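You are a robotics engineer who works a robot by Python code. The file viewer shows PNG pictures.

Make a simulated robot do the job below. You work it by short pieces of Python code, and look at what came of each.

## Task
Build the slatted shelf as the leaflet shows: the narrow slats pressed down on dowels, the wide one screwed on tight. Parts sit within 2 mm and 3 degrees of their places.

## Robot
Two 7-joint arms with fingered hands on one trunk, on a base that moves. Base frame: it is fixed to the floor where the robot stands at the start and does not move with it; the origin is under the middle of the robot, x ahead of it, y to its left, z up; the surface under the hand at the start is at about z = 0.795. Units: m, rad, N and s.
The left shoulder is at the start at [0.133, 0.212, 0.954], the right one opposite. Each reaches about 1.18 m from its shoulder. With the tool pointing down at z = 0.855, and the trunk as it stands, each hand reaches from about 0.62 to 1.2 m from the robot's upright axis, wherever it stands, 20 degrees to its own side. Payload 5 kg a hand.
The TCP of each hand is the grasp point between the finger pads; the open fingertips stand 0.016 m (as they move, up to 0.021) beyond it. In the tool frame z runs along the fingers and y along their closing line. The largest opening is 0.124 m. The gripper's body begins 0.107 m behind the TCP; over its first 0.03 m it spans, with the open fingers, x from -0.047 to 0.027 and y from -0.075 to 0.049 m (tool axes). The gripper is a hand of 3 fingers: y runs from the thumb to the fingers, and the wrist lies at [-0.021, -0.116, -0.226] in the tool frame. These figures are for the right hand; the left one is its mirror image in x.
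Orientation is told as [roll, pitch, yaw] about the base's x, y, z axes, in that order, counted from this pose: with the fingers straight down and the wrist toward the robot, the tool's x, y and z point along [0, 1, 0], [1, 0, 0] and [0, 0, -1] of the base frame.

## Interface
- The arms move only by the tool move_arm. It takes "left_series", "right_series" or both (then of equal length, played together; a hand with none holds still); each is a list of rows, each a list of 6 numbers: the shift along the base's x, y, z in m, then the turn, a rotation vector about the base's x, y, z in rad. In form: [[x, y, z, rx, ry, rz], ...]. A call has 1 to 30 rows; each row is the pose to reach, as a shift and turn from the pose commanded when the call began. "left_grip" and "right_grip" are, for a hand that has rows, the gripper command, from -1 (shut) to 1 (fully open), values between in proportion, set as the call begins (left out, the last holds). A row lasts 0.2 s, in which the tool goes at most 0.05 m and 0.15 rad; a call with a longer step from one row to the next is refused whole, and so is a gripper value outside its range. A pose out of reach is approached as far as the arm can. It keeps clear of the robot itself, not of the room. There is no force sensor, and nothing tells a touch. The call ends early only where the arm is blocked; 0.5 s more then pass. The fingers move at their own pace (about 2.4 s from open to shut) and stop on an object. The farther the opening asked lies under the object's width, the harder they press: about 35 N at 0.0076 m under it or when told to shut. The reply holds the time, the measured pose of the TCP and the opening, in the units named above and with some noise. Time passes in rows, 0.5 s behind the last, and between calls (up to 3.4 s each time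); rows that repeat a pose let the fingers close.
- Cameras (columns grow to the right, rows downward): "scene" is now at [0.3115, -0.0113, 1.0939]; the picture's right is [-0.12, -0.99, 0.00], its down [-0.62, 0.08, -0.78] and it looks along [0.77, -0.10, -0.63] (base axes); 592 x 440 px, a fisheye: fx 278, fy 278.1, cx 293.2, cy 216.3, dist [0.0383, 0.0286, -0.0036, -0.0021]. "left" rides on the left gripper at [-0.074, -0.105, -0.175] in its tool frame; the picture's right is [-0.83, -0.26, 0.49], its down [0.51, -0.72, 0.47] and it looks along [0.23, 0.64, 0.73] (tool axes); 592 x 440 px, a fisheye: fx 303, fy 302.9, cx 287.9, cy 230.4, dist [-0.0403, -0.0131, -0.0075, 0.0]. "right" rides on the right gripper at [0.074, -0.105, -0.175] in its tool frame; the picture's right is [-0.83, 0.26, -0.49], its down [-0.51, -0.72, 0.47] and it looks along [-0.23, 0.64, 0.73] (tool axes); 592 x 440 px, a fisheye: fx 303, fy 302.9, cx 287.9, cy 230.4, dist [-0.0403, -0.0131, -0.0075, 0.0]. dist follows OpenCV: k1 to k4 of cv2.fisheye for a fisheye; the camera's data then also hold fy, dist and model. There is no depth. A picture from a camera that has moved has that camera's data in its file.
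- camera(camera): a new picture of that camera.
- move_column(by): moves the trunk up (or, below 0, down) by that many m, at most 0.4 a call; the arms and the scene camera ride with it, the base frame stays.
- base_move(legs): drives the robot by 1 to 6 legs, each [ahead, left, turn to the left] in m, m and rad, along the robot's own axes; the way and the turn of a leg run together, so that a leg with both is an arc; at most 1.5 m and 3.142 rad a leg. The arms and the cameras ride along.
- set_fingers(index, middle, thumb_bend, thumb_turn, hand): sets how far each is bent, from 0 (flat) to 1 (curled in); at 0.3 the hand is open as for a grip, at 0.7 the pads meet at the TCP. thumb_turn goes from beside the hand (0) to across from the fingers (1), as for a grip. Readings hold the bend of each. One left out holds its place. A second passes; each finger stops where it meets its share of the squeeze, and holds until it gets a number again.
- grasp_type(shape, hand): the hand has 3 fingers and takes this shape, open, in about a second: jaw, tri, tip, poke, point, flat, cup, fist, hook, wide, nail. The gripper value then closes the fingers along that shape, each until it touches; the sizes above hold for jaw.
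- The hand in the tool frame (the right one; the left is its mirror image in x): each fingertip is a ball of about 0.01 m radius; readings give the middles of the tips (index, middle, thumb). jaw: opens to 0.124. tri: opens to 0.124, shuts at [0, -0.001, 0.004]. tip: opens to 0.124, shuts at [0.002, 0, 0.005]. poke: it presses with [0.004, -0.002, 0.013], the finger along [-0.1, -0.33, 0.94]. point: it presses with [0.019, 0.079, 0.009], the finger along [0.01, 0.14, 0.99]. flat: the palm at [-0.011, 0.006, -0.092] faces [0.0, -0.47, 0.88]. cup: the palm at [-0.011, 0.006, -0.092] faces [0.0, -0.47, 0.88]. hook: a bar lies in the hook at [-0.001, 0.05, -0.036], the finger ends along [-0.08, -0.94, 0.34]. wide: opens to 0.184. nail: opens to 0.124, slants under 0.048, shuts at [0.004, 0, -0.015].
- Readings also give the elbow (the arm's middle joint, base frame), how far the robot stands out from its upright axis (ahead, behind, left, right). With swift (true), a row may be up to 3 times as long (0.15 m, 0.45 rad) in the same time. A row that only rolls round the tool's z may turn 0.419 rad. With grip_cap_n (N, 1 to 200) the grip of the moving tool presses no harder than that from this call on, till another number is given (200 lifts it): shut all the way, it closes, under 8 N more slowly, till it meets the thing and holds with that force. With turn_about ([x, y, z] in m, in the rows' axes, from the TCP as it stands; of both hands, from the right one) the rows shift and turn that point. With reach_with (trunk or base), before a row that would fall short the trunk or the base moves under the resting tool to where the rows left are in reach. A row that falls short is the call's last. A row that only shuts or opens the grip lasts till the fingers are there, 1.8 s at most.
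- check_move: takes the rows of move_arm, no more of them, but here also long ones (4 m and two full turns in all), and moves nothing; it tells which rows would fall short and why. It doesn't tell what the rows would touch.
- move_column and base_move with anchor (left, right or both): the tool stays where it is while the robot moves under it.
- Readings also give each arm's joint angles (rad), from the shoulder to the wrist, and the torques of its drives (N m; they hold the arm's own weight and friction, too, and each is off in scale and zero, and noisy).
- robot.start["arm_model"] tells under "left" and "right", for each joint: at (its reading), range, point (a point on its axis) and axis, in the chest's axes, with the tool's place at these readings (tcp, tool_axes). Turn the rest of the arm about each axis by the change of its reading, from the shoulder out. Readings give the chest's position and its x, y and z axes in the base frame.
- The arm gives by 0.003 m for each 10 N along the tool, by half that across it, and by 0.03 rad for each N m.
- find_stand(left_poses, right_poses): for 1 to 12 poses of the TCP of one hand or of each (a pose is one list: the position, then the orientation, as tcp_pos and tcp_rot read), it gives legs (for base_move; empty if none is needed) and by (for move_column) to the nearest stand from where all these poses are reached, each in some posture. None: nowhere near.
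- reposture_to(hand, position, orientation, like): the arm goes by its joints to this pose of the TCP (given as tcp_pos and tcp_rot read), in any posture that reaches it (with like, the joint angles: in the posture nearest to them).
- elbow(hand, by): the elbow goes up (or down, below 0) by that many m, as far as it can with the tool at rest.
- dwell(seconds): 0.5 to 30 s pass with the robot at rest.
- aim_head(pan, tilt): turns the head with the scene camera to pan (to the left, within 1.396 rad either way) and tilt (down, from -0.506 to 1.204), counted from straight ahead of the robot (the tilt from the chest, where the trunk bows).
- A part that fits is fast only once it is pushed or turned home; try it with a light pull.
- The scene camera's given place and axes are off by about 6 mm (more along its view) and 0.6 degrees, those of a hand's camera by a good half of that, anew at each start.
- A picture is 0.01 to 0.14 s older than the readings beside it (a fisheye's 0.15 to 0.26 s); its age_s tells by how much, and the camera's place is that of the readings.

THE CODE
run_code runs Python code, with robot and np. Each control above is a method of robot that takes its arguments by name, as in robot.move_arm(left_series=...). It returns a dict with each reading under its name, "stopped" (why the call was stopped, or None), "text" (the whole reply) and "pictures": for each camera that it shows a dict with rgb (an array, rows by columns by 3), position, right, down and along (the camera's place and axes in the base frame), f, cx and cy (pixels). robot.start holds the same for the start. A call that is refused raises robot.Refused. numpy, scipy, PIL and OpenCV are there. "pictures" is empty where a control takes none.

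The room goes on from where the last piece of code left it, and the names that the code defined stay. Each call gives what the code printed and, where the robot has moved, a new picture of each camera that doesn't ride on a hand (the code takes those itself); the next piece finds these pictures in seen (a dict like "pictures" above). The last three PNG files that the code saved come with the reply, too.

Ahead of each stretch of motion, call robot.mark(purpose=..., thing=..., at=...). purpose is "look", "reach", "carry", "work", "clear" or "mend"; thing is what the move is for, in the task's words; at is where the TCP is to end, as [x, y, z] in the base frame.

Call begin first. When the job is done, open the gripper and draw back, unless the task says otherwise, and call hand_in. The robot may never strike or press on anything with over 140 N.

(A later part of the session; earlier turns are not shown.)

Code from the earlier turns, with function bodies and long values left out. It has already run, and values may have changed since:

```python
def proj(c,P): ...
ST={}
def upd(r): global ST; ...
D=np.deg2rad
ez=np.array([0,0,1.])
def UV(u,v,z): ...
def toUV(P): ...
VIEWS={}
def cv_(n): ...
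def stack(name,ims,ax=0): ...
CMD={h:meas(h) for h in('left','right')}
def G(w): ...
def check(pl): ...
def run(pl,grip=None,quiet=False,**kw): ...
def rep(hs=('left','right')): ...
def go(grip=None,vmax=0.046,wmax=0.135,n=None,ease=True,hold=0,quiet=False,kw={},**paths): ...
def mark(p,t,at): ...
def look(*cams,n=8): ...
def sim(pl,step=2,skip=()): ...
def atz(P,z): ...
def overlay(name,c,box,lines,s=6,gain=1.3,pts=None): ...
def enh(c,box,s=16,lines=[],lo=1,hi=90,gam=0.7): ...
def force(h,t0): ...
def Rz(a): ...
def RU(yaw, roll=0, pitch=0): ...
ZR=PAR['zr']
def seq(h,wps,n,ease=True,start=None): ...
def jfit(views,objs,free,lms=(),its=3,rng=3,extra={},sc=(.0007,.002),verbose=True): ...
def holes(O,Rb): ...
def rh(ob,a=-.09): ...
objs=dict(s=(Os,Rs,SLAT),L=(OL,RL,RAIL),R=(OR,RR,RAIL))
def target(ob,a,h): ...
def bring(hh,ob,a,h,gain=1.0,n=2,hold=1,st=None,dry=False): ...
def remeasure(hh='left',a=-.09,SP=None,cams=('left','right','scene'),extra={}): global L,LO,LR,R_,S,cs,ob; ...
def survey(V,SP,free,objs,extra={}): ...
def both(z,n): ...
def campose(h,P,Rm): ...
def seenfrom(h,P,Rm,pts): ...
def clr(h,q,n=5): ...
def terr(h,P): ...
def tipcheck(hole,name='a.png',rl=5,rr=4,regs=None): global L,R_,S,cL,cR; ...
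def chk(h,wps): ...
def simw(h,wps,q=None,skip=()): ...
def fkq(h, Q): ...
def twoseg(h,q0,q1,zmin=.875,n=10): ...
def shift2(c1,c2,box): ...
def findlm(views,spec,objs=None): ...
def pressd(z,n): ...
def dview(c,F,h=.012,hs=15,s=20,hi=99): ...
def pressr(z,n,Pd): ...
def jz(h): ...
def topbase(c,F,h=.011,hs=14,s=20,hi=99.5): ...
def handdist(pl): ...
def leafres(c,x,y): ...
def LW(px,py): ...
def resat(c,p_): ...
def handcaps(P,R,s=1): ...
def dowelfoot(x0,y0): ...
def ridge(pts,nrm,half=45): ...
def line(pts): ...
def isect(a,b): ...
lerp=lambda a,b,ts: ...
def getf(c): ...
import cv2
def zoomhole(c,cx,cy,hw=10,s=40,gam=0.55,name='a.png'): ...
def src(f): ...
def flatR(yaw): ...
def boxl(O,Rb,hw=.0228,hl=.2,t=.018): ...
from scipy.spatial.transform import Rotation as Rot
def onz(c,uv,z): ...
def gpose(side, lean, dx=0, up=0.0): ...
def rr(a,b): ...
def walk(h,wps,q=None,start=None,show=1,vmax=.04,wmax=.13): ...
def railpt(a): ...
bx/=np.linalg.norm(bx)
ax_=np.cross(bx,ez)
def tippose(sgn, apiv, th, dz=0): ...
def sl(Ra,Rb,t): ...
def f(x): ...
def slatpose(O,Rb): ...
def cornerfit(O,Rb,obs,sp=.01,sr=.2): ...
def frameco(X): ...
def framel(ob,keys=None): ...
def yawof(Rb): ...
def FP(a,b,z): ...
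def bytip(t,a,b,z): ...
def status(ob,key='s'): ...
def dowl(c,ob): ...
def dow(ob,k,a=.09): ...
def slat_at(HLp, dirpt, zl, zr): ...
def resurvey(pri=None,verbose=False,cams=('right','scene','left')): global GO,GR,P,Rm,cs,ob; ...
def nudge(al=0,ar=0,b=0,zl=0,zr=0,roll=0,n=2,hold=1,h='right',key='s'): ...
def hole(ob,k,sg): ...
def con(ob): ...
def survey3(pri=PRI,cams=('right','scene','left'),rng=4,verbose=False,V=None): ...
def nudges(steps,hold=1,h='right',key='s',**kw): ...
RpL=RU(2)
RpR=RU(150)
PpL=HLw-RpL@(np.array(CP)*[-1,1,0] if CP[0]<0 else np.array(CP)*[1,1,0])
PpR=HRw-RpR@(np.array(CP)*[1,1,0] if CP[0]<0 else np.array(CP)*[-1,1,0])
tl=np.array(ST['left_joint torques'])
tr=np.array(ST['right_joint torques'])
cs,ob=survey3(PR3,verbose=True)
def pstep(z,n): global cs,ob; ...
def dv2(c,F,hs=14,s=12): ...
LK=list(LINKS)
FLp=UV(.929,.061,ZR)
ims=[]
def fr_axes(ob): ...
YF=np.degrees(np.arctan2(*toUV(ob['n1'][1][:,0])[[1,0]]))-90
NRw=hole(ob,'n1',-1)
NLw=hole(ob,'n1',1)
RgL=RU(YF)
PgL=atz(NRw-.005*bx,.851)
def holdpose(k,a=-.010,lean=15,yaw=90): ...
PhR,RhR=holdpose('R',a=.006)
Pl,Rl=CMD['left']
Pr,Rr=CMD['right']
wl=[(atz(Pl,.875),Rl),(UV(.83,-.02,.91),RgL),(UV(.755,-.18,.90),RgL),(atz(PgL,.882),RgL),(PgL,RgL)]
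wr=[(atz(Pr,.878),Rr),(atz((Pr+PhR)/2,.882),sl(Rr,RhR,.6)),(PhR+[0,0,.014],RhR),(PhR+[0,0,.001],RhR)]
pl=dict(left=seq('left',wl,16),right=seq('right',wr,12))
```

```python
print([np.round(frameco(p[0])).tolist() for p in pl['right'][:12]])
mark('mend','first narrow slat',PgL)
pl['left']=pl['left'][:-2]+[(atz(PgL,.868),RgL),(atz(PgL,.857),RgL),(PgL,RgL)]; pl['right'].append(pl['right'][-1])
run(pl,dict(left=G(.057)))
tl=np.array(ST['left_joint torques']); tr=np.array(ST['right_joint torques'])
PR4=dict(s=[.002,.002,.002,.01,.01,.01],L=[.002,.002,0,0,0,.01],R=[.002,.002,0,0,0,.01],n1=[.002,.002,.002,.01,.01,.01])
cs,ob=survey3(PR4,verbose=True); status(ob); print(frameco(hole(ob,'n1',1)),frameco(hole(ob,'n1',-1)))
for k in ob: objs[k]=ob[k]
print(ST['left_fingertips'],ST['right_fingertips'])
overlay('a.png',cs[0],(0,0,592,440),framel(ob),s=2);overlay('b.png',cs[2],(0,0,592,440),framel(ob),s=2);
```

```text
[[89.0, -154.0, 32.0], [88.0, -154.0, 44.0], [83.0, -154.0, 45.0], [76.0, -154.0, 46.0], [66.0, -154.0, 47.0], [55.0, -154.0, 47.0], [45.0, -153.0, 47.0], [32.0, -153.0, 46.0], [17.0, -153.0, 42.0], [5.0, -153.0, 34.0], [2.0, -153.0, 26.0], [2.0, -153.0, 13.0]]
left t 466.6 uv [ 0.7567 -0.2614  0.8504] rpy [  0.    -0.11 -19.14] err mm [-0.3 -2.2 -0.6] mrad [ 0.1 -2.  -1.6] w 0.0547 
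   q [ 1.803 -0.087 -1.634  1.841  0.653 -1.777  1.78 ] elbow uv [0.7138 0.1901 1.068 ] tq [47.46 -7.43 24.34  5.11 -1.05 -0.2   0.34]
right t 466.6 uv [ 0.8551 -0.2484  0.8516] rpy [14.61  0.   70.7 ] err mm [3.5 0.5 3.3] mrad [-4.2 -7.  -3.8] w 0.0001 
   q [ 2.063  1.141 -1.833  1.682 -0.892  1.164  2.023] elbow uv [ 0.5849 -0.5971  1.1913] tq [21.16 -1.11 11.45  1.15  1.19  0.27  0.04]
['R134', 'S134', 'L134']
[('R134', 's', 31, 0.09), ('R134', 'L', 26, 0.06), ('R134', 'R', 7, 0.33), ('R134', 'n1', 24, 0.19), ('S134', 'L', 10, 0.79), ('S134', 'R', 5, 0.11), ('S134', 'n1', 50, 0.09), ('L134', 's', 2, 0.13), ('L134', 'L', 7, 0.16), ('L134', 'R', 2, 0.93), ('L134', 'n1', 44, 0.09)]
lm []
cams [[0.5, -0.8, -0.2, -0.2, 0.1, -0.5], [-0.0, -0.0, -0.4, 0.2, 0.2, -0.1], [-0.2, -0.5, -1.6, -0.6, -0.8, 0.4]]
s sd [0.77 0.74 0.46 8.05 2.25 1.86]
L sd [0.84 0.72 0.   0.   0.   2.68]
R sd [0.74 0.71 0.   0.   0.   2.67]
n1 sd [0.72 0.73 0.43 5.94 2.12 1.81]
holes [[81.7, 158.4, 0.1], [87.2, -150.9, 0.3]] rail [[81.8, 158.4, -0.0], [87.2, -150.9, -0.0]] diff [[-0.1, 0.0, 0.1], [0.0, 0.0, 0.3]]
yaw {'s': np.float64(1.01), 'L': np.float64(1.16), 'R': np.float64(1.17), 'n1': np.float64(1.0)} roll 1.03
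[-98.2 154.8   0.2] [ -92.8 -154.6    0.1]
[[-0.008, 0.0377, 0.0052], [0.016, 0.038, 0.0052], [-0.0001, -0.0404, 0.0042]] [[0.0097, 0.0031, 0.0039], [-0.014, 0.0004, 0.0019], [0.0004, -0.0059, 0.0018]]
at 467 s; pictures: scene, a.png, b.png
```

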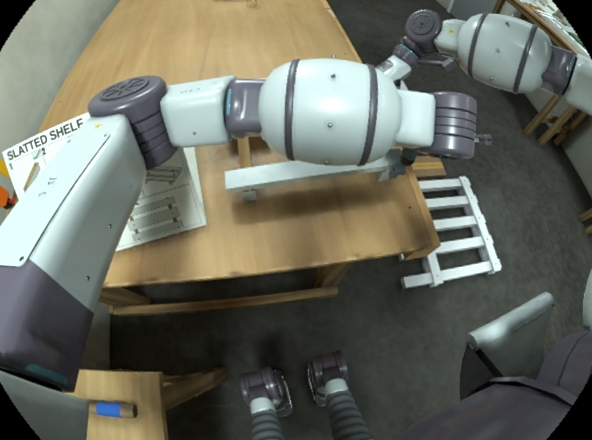

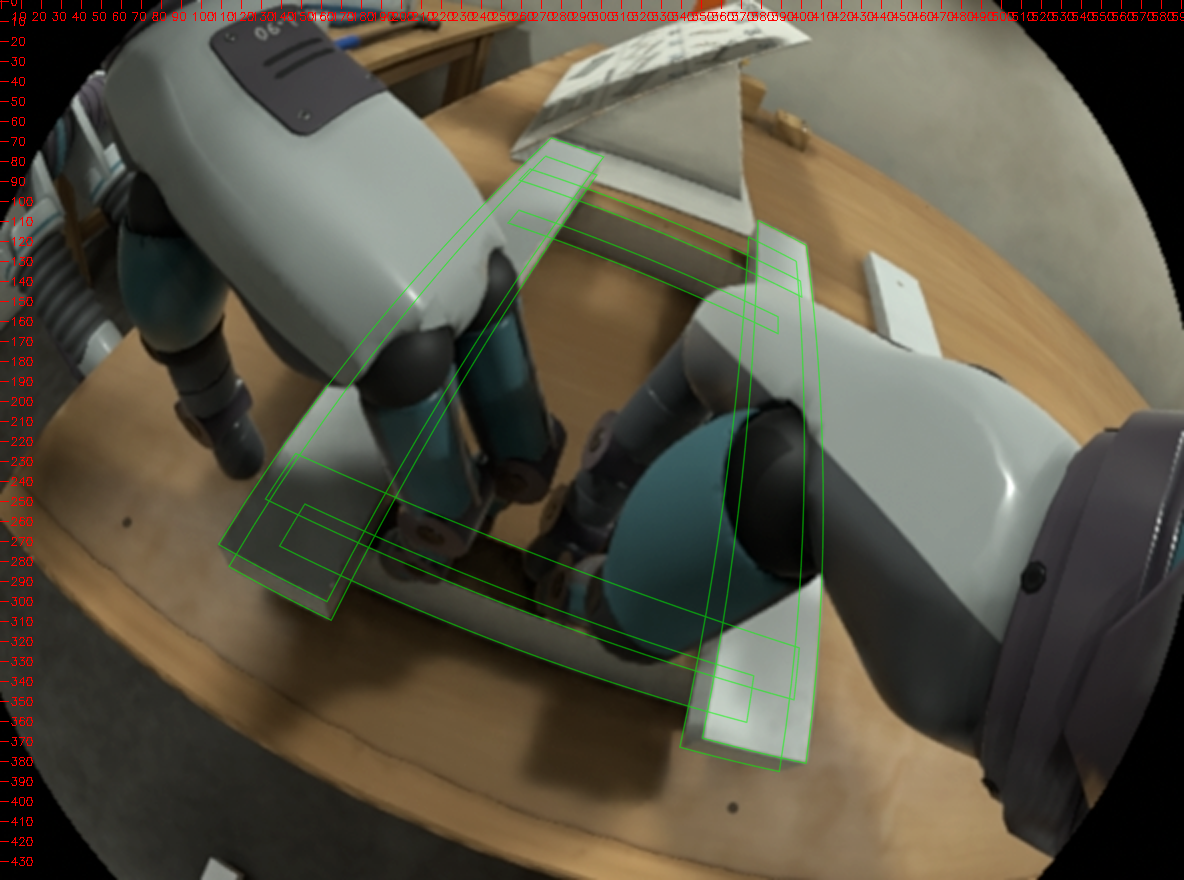

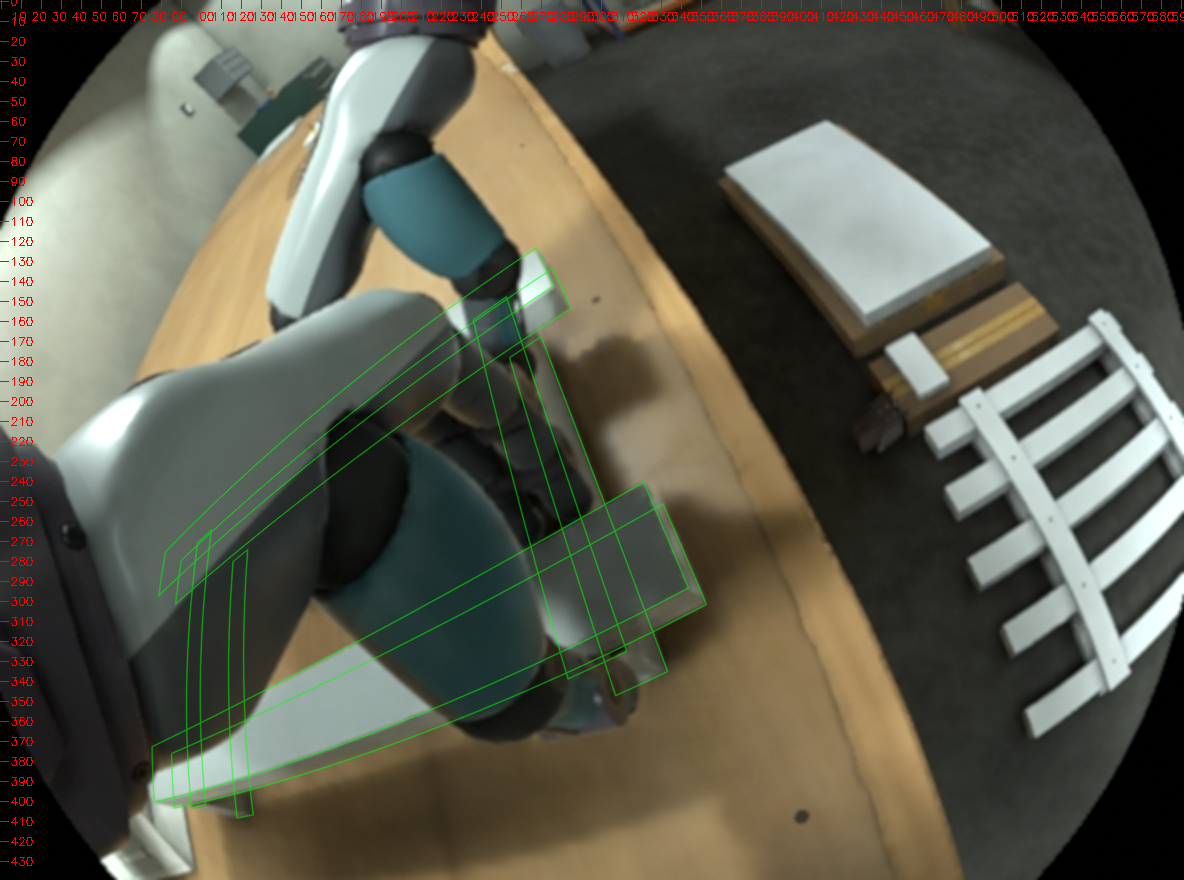

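```python
PhR2=atz(PhR,.828)
run(dict(left=[CMD['left']]*5,right=[(atz(PhR,z),RhR) for z in(.844,.840,.836,.832,.828)]),dict(left=-1))
print(force('right',tr),ST['left_fingertips'])
tl=np.array(ST['left_joint torques'])
def pull(z,n=1):
    r=go(left=[(atz(PgL,z),RgL)],n=n,ease=False,quiet=True,hold=1)
    zz=ST['left_tcp_pos'][2]; print(z,'z %.4f lag %.1f'%(zz,(z-zz)*1e3),force('left',tl),'w',ST['left_width'],ST['left_fingertips'],'Rz',ST['right_tcp_pos'][2],r['stopped'])
pull(.861,2)
R_,L=[cv_(c) for c in look('right','left')]
def pv(R_,L): stack('a.png',[enh(R_,(90,200,300,340),s=6,lines=framel(ob,['n1','R']),hi=97),enh(L,(200,220,410,370),s=6,lines=framel(ob,['n1','R']),hi=97)])
pv(R_,L)
```

```text
left t 468.0 uv [ 0.7561 -0.26    0.8509] rpy [ -0.06  -0.23 -19.14] err mm [-0.9 -0.9 -0.1] mrad [-0.8 -4.  -1.6] w 0.0379 
   q [ 1.801 -0.087 -1.637  1.84   0.651 -1.775  1.78 ] elbow uv [0.715  0.1935 1.0659] tq [48.15 -9.79 25.9   6.72 -0.34 -0.12  0.21]
right t 468.0 uv [ 0.8542 -0.2471  0.8483] rpy [13.52  0.17 70.7 ] err mm [ 2.6  1.7 20.3] mrad [ -6.3 -26.1  -3.8] w 0.0001 
   q [ 2.054  1.141 -1.827  1.684 -0.906  1.15   2.023] elbow uv [ 0.5809 -0.5948  1.1865] tq [ 4.93 -3.61 -2.23 -1.01 -4.9  -2.82 -0.84]
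[-9.  -2.8 38.7] [[-0.0075, 0.0303, 0.0051], [0.016, 0.0309, 0.0048], [0.0003, -0.0281, 0.0034]]
0.861 z 0.8526 lag 8.4 [  3.5  -0.8 -28.1] w 0.0343 [[-0.0075, 0.0303, 0.0051], [0.016, 0.0309, 0.0048], [0.0003, -0.0281, 0.0034]] Rz 0.8481 None
['R135', 'L135']
at 469 s; pictures: scene, a.png
```

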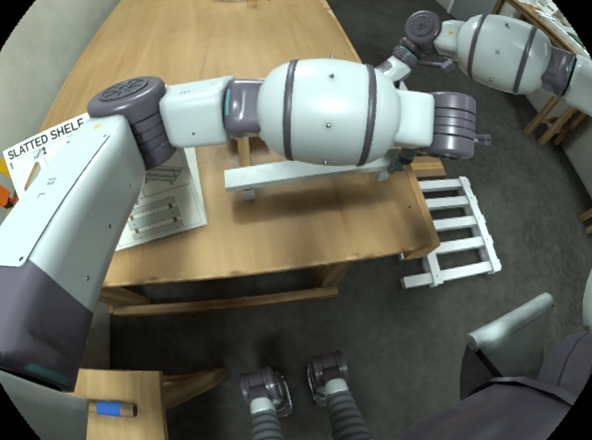

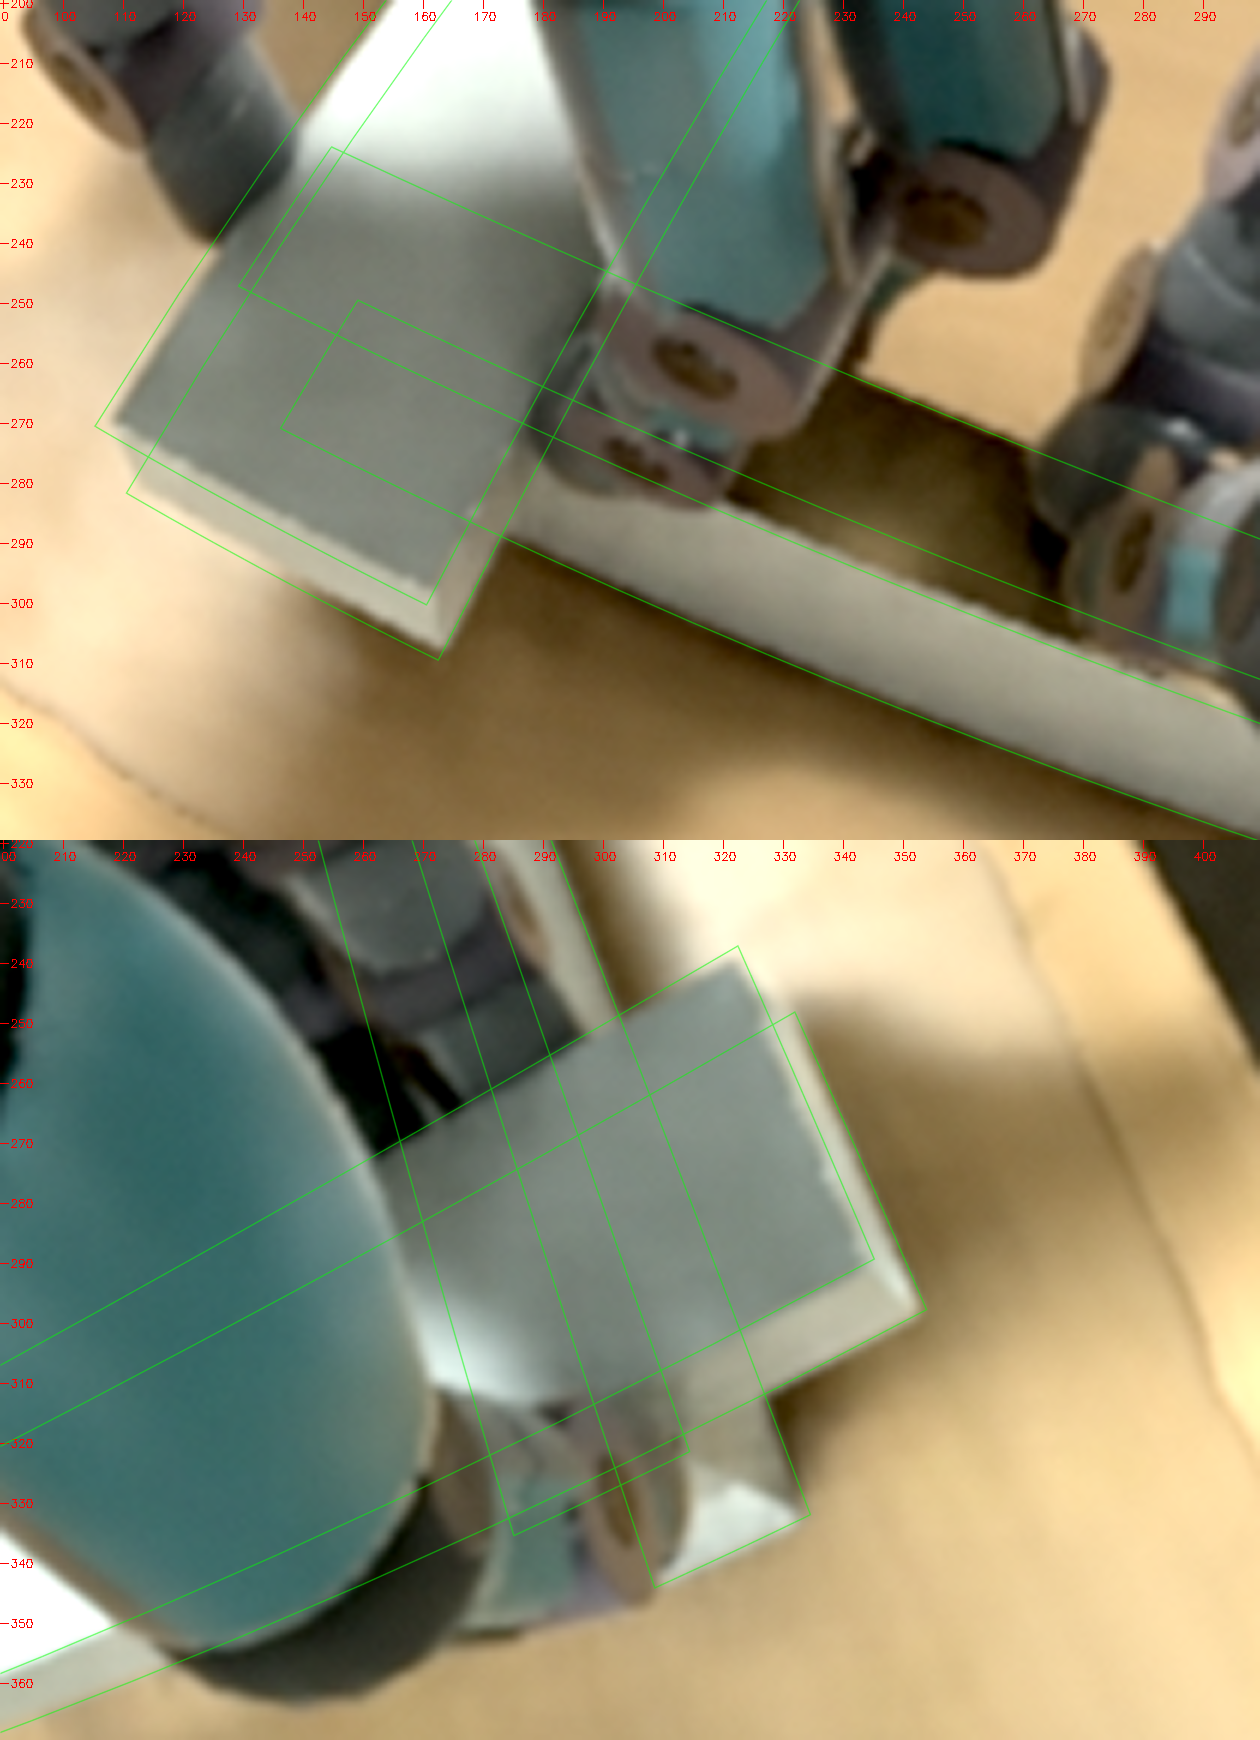

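```python
def pull(z,zh=None,n=1):
    kw=dict(left=[(atz(PgL,z),RgL)])
    if zh: kw['right']=[(atz(PhR,zh),RhR)]
    r=go(**kw,n=n,ease=False,quiet=True,hold=1)
    zz=ST['left_tcp_pos'][2]; print(z,'z %.4f lag %.1f'%(zz,(z-zz)*1e3),force('left',tl),'w',ST['left_width'],ST['left_fingertips'],'Rz',ST['right_tcp_pos'][2],r['stopped'])
pull(.866,.822)
R_,L=[cv_(c) for c in look('right','left')]
def pv(R_,L): stack('a.png',[enh(R_,(90,200,300,340),s=4,lines=framel(ob,['n1','R']),hi=97),enh(L,(200,220,410,370),s=4,lines=framel(ob,['n1','R']),hi=97)])
pv(R_,L)
```

```text
0.866 z 0.8654 lag 0.6 [ -2.7   0.7 -12.6] w 0.0346 [[-0.0075, 0.0303, 0.0051], [0.016, 0.0309, 0.0048], [0.0003, -0.0281, 0.0034]] Rz 0.8497 None
['R136', 'L136']
at 470 s; pictures: scene, a.png
```

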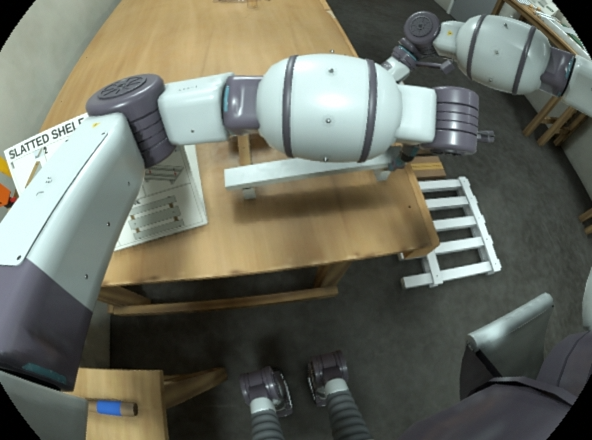

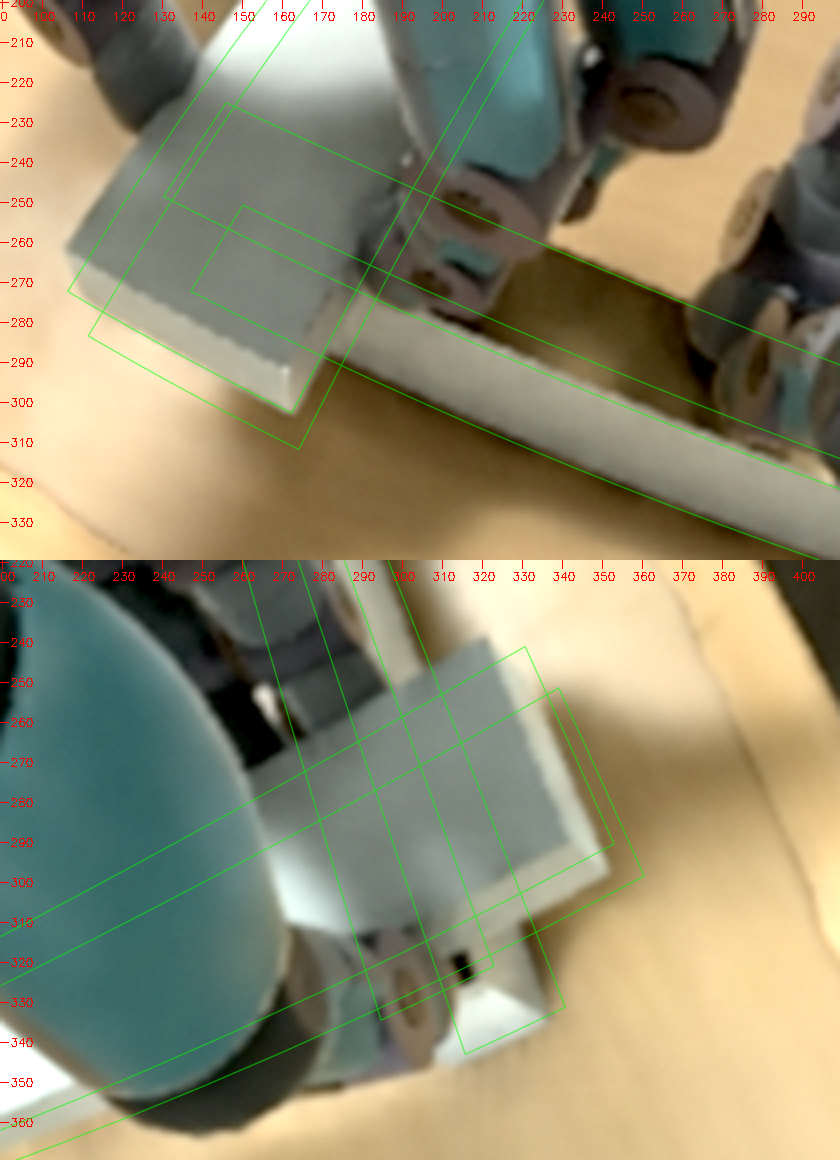

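```python
S=look('scene')
V=[VIEWS['R136'],VIEWS['L136'],S]
o=dict(objs); O,Rb,m=o['n1']; Q=Rot.from_rotvec(-ax_*.013/.309).as_matrix(); Cn=hole(ob,'n1',1); o['n1']=(Cn+Q@(O-Cn),Q@Rb,m)
LINKS=[('n1',1,'L',-.09),('s',1,'L',.09),('s',-1,'R',.09)]
c1,o1=jfit2(V,{k:o[k] for k in PR4},dict(s=[.002,.002,.002,.02,.02,.01],L=[.002,.002,.002,.02,.02,.01],R=[.003,.003,.003,.03,.03,.02],n1=[.003,.003,.003,.03,.02,.02]),[],rng=6,its=5,sc=(.0015,.003),con=con)
for k in o1: print(k,frameco(o1[k][0]),np.round(np.degrees([o1[k][1][:,2]@ax_,o1[k][1][:,2]@bx]),2),round(yawof(o1[k][1]),2))
print(frameco(hole(o1,'n1',1)),frameco(hole(o1,'n1',-1)),frameco(dow(o1,'L',-.09)),frameco(dow(o1,'R',-.09)))
overlay('a.png',c1[0],(60,40,440,400),framel(o1),s=3);overlay('b.png',c1[1],(50,200,400,430),framel(o1),s=4); overlay('c.png',c1[2],(210,140,430,215),framel(o1),s=6,gain=1);
```

```text
['S137']
[('R136', 's', 33, 0.07), ('R136', 'L', 26, 0.1), ('R136', 'R', 7, 0.15), ('R136', 'n1', 14, 0.13), ('L136', 's', 2, 0.96), ('L136', 'L', 4, 0.14), ('L136', 'R', 2, 0.99), ('L136', 'n1', 45, 0.07), ('S137', 'L', 11, 0.2), ('S137', 'R', 5, 0.07), ('S137', 'n1', 52, 0.1)]
lm []
cams [[-0.3, 0.5, -2.2, 0.6, -1.3, -1.1], [-0.4, 1.4, 1.2, -0.3, 1.1, 0.2], [0.3, 0.4, -0.3, -0.9, 1.2, -0.8]]
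s sd [ 0.86  0.83  0.93 11.73  3.47  2.78]
L sd [ 0.92  0.79  0.96 12.83  5.67  3.33]
R sd [ 0.93  0.86  1.15 19.29 15.43  4.11]
n1 sd [0.79 0.83 0.9  7.63 2.75 2.05]
s [85.3  4.  17.7] [ 0.65 -0.47] 90.91
L [ -7.3 157.4   1.1] [ 0.41 -0.08] 0.94
R [  -2.4 -152.4   -0.3] [-0.75  0.59] 1.24
n1 [-95.2   1.6  23.5] [1.29 1.2 ] 90.61
[-97.3 155.9   2.3] [ -94.  -153.4    8.7] [-97.3 155.9   1.7] [ -92.4 -154.4   -1.5]
at 470 s; pictures: a.png, b.png, c.png
```

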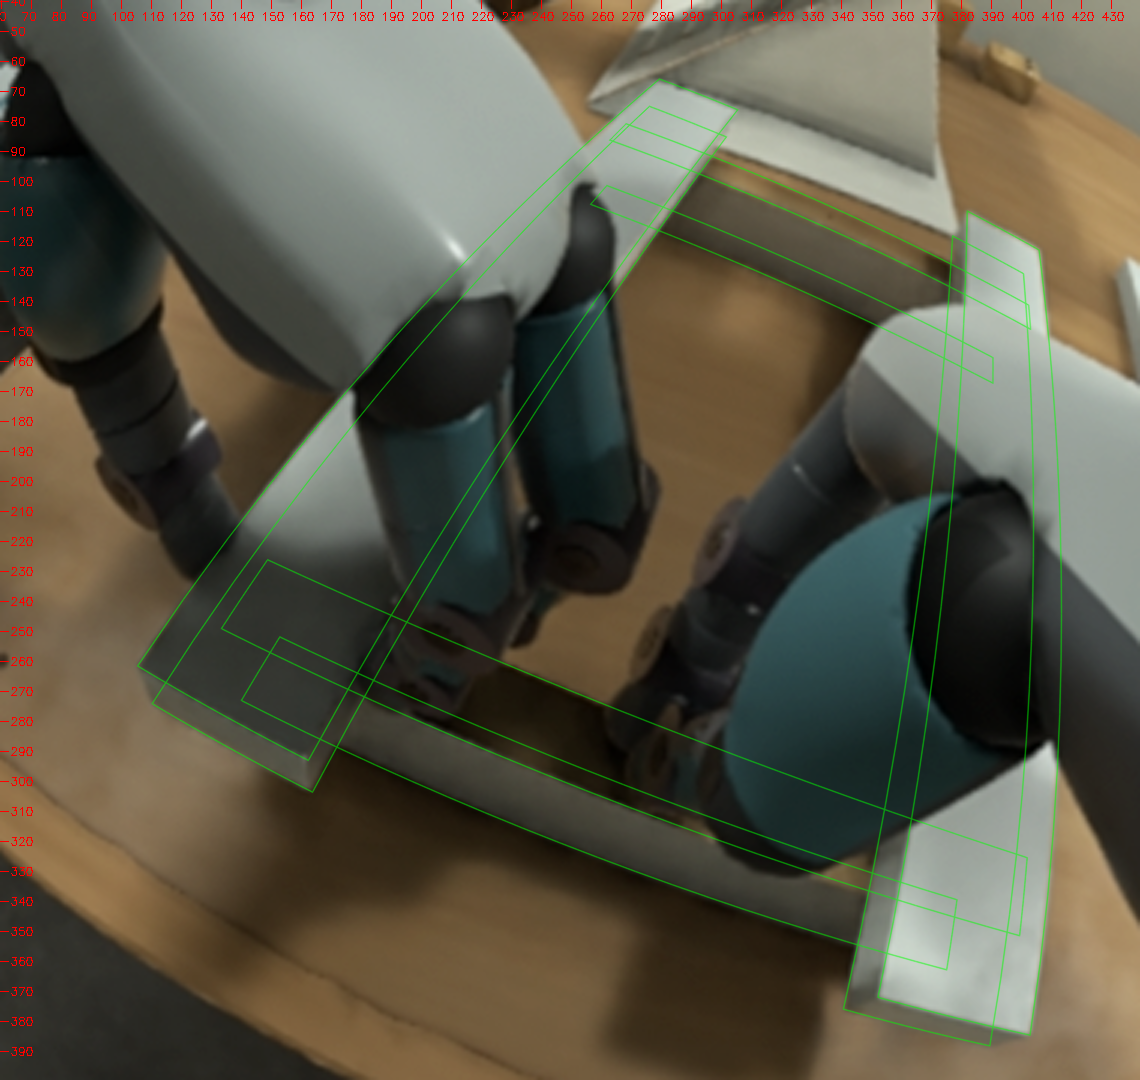

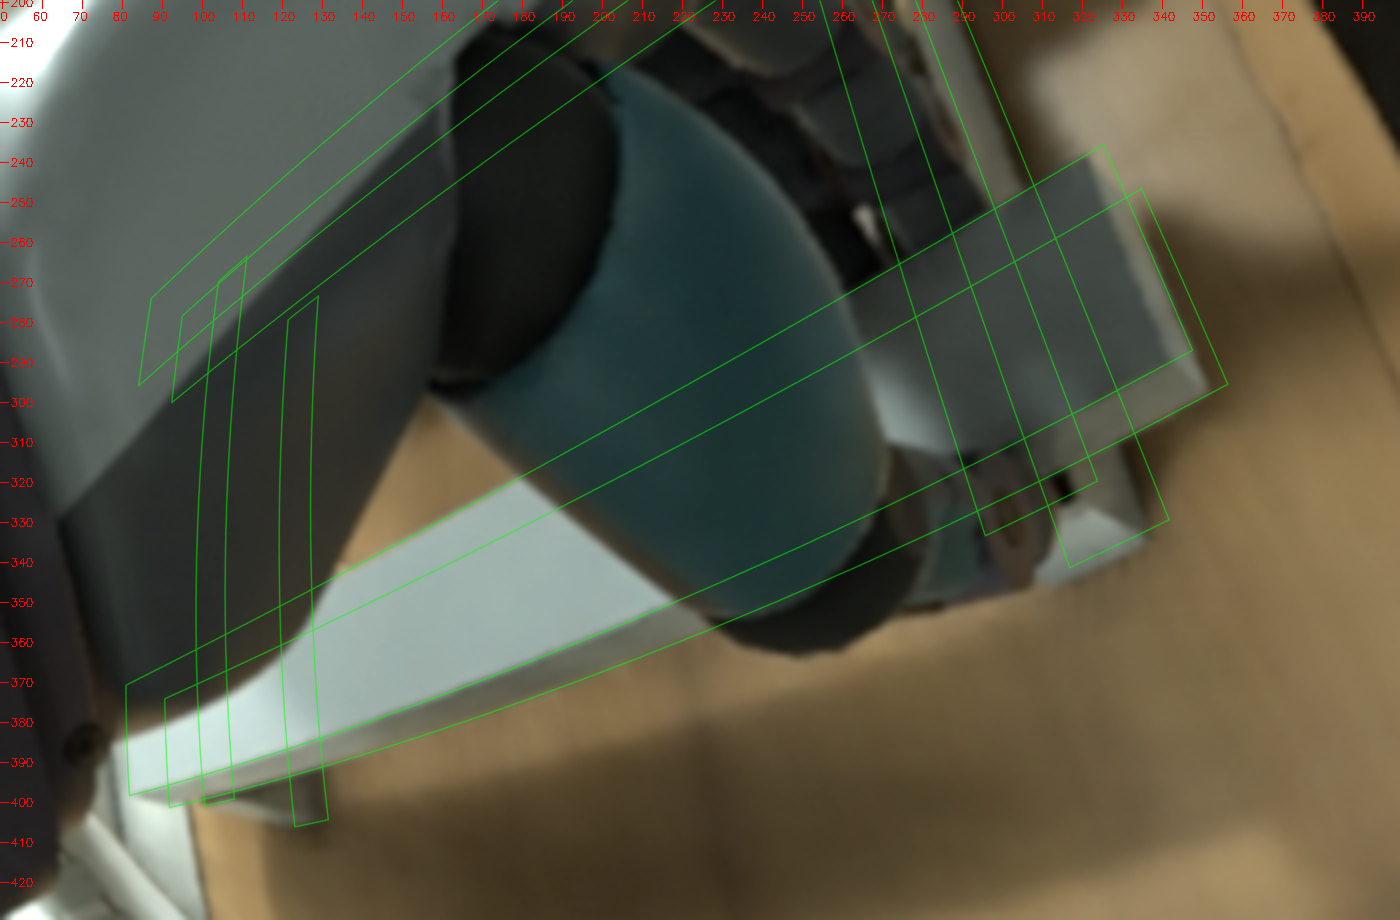

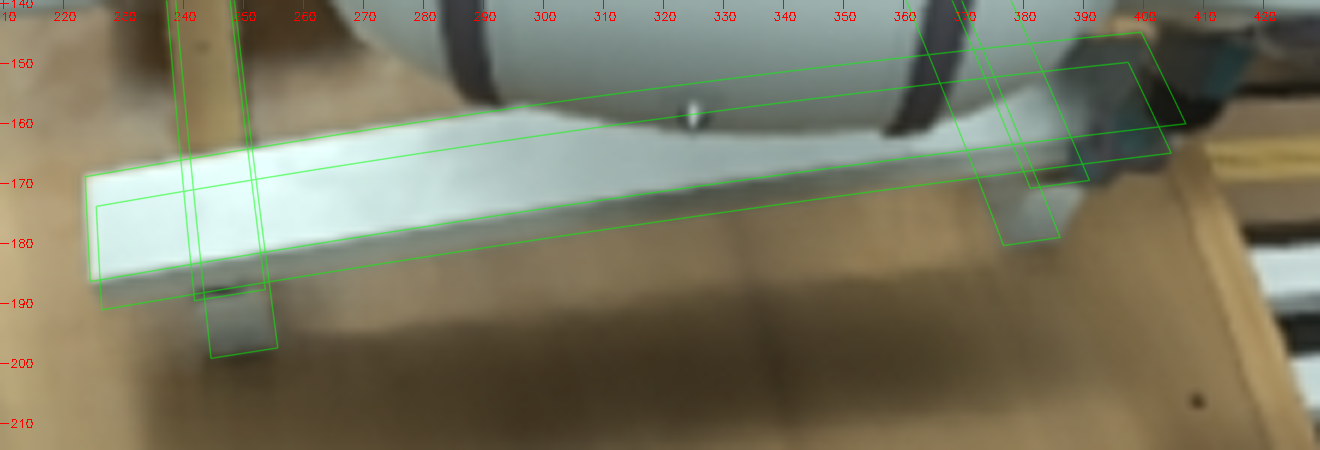

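```python
upd(robot.dwell(seconds=.5)); rep(); print(force('left',tl),force('right',tr),ST['left_fingertips'],ST['right_fingertips'])
V=look('right','left','scene')
c1,o1=jfit2(V,{k:o[k] for k in PR4},dict(s=[.002,.002,.002,.02,.02,.01],L=[.002,.002,.002,.02,.02,.01],R=[.003,.003,.003,.03,.03,.02],n1=[.003,.003,.003,.03,.02,.02]),[],rng=6,its=5,sc=(.0015,.003),con=con)
for k in o1: print(k,frameco(o1[k][0]),np.round(np.degrees([o1[k][1][:,2]@ax_,o1[k][1][:,2]@bx]),2),round(yawof(o1[k][1]),2))
print(frameco(hole(o1,'n1',1)),frameco(hole(o1,'n1',-1)),frameco(dow(o1,'L',-.09)),frameco(dow(o1,'R',-.09)))
overlay('a.png',c1[0],(60,40,440,400),framel(o1),s=3);overlay('b.png',c1[1],(50,200,400,430),framel(o1),s=4); overlay('c.png',c1[2],(210,140,430,215),framel(o1),s=6,gain=1);
```

```text
left t 470.0 uv [ 0.7519 -0.2572  0.8653] rpy [ -0.34  -0.17 -19.25] err mm [-5.1  2.  -0.7] mrad [-5.8 -3.3 -3.6] w 0.0346 
   q [ 1.808 -0.086 -1.614  1.855  0.665 -1.792  1.773] elbow uv [0.7115 0.1914 1.0695] tq [ 55.59 -11.74  32.65   6.44  -2.49   0.16   0.51]
right t 470.0 uv [ 0.853  -0.2448  0.8497] rpy [13.46  0.11 70.93] err mm [ 1.5  4.1 27.7] mrad [ -5.2 -27.1   0.2] w 0.0001 
   q [ 2.051  1.138 -1.826  1.686 -0.906  1.148  2.019] elbow uv [ 0.5855 -0.5961  1.188 ] tq [ 1.23  0.34 -5.67 -7.81 -8.36 -3.7  -1.27]
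[ -3.4   2.  -12.5] [-16.6   5.2  48.8] [[-0.0075, 0.0303, 0.0051], [0.016, 0.0309, 0.0048], [0.0011, -0.028, 0.0027]] [[0.009, 0.0036, 0.0048], [-0.0171, -0.0019, -0.0001], [-0.0008, -0.0051, 0.0019]]
['R138', 'L138', 'S138']
[('R138', 's', 32, 0.08), ('R138', 'L', 25, 0.06), ('R138', 'R', 8, 0.17), ('R138', 'n1', 14, 0.15), ('L138', 's', 2, 0.68), ('L138', 'L', 5, 0.2), ('L138', 'R', 4, 0.07), ('L138', 'n1', 42, 0.08), ('S138', 'L', 11, 0.18), ('S138', 'R', 7, 0.29), ('S138', 'n1', 52, 0.12)]
lm []
cams [[-0.1, -0.2, -0.1, 0.1, -0.6, -1.2], [0.7, 0.1, -0.9, -0.7, -0.3, -1.2], [0.0, 0.3, 0.1, -1.1, 0.4, -0.2]]
s sd [ 0.85  0.81  0.92 11.85  3.36  2.57]
L sd [ 0.92  0.79  0.96 13.59  5.9   3.25]
R sd [ 0.88  0.85  1.1  17.42 10.8   3.51]
n1 sd [0.79 0.83 0.89 7.61 2.71 2.07]
s [85.6  3.7 17.5] [ 1.   -0.31] 90.66
L [ -6.4 157.2   0.9] [0.63 0.08] 0.8
R [  -2.9 -152.1   -1.7] [-0.14  0.13] 0.77
n1 [-96.1   2.   25. ] [1.65 1.88] 89.94
[-96.4 156.    2. ] [ -96.7 -153.3   12.1] [-96.4 156.    1.9] [ -92.9 -153.3   -2. ]
at 470 s; pictures: scene, a.png, b.png, c.png
```

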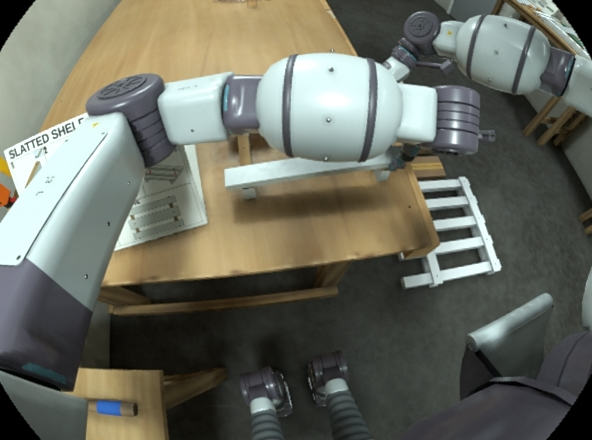

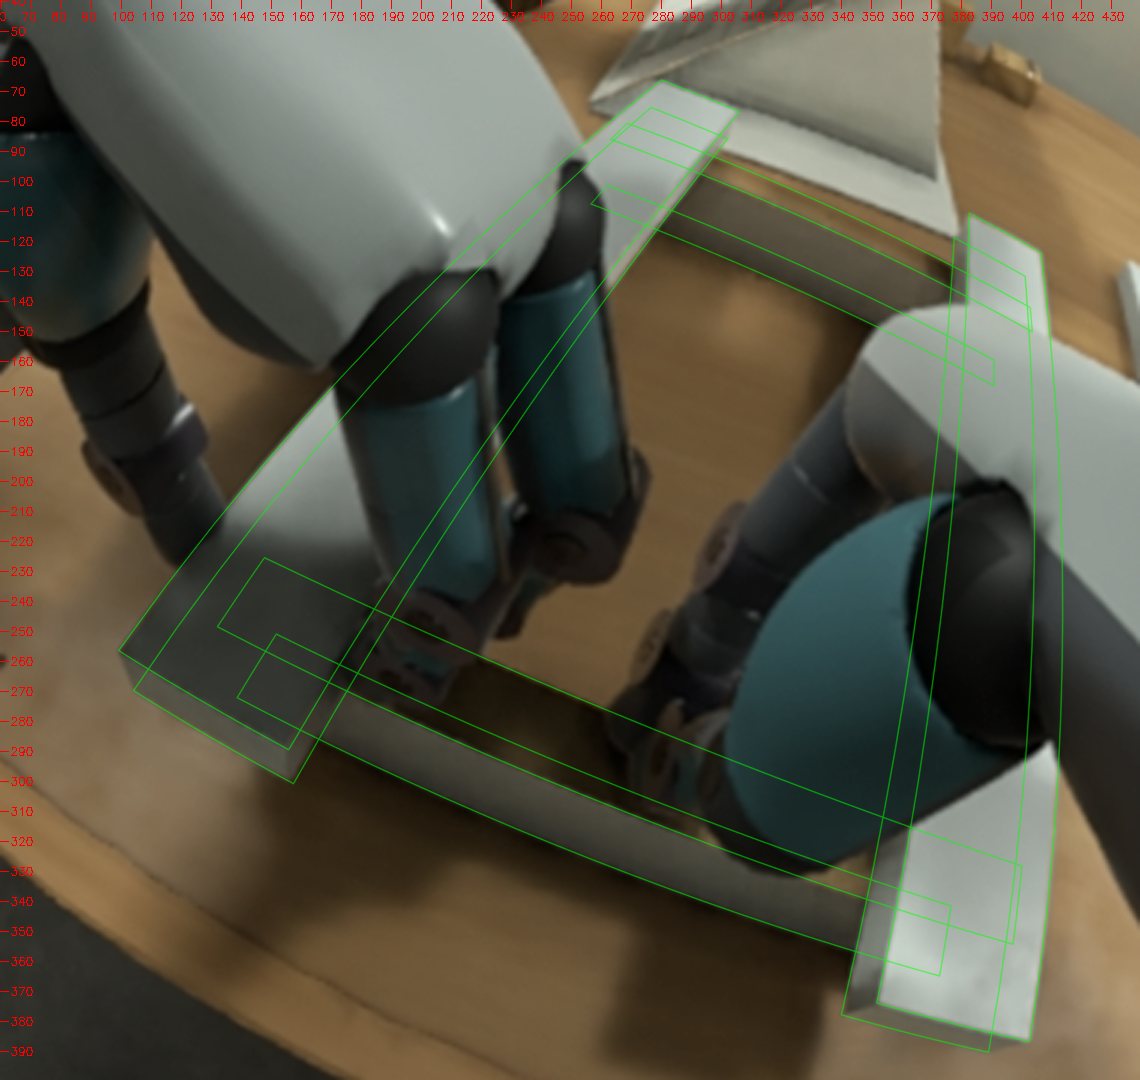

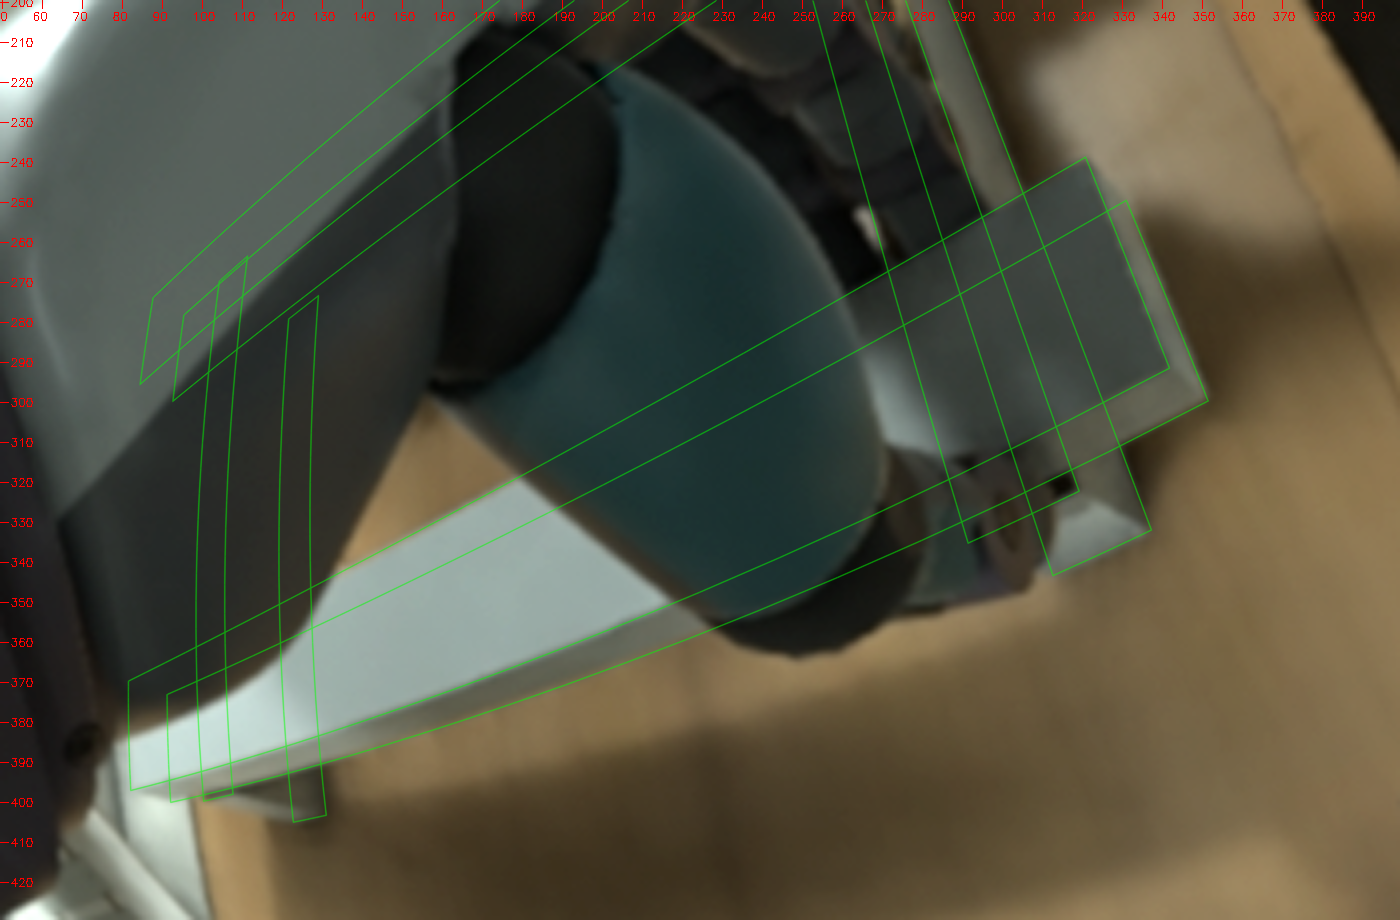

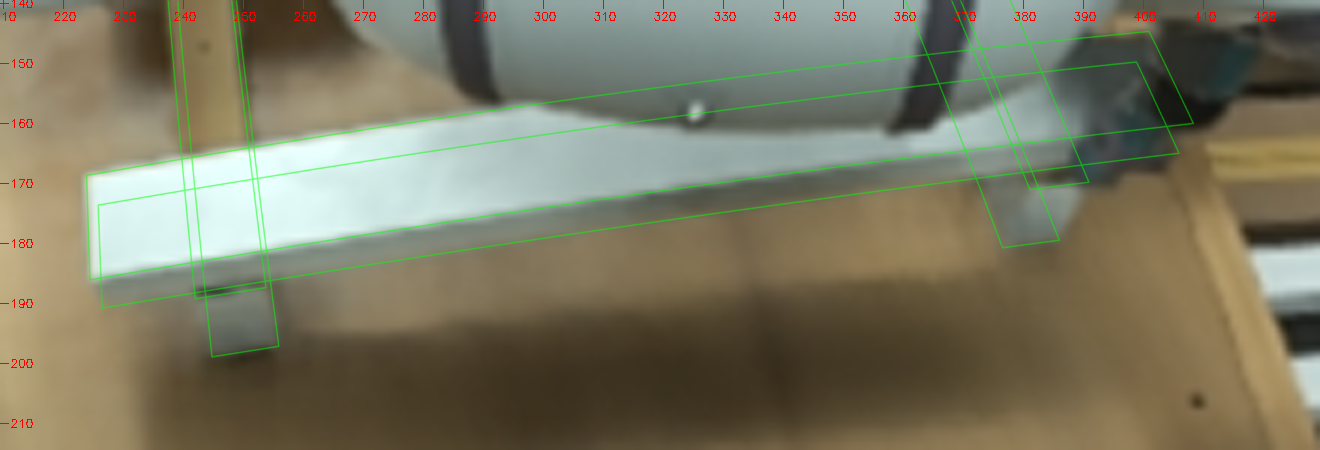

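```python
Cn=atz(hole(o1,'n1',1),ZR)+.0005*(-ax_)
def swing(P0,R0,C,deg,z):
    Q=Rz(D(deg)); return atz(C+Q@(P0-C),z),Q@R0
Pwait=UV(.985,-.24,.915); Rwait=RU(100,10,0)
Rwait=RhR
lrows=[(atz(PgL,.867),RgL),(atz(PgL,.868),RgL),(atz(PgL,.869),RgL),(atz(PgL,.8695),RgL)]+[swing(PgL,RgL,Cn,d,z) for d,z in((1,.8695),(3,.869),(6,.866),(9,.862),(12,.858),(14,.855),(15,.852))]
rrows=[(atz(PhR,.838),RhR),(atz(PhR,.856),RhR)]+seq('right',[(atz(PhR+.03*ax_,.885),RhR),(Pwait,Rwait)],6,start=(atz(PhR,.856),RhR))
rrows+=[rrows[-1]]*(len(lrows)-len(rrows))
pl=dict(left=lrows,right=rrows); check(pl); sim(pl); handdist(pl)
print([np.round(frameco(p[0])).tolist() for p in rrows])
```

```text
every row is in reach
left fingertips at the last pose, as now bent (base frame): [[0.715, -0.551, 0.847], [0.717, -0.527, 0.847], [0.657, -0.538, 0.849]]
right fingertips at the last pose, as now bent (base frame): [[0.815, -0.584, 0.913], [0.838, -0.599, 0.911], [0.822, -0.596, 0.913]]
left ['89 upper/le', '90 upper/le', '90 upper/le', '90 elb/le', '89 elb/le', '88 elb/le'] 
  q [ 1.7958 -0.111  -1.5815  1.6331  0.6651 -1.8186  1.8392] elbow [0.708  0.1827 1.0695]
right ['366 fing/le', '371 fing/le', '378 fing/le', '385 fing/le', '385 fing/le', '385 fing/le'] 
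  q [ 2.0962  0.9026 -1.7672  1.2534 -0.7968  1.3802  1.9383] elbow [ 0.6649 -0.5159  1.2024]
['17 fing/fing', '13 fing/fing', '22 fing/fing', '43 fing/fing', '66 fing/fing', '85 fing/fing', '91 fing/fing', '86 fing/fing', '69 fing/fing', '58 fing/fing', '52 fing/fing']
[[2.0, -153.0, 3.0], [2.0, -153.0, 21.0], [14.0, -153.0, 35.0], [38.0, -152.0, 53.0], [68.0, -152.0, 67.0], [100.0, -150.0, 76.0], [124.0, -149.0, 80.0], [135.0, -148.0, 80.0], [135.0, -148.0, 80.0], [135.0, -148.0, 80.0], [135.0, -148.0, 80.0]]
at 470 s; pictures: scene
```

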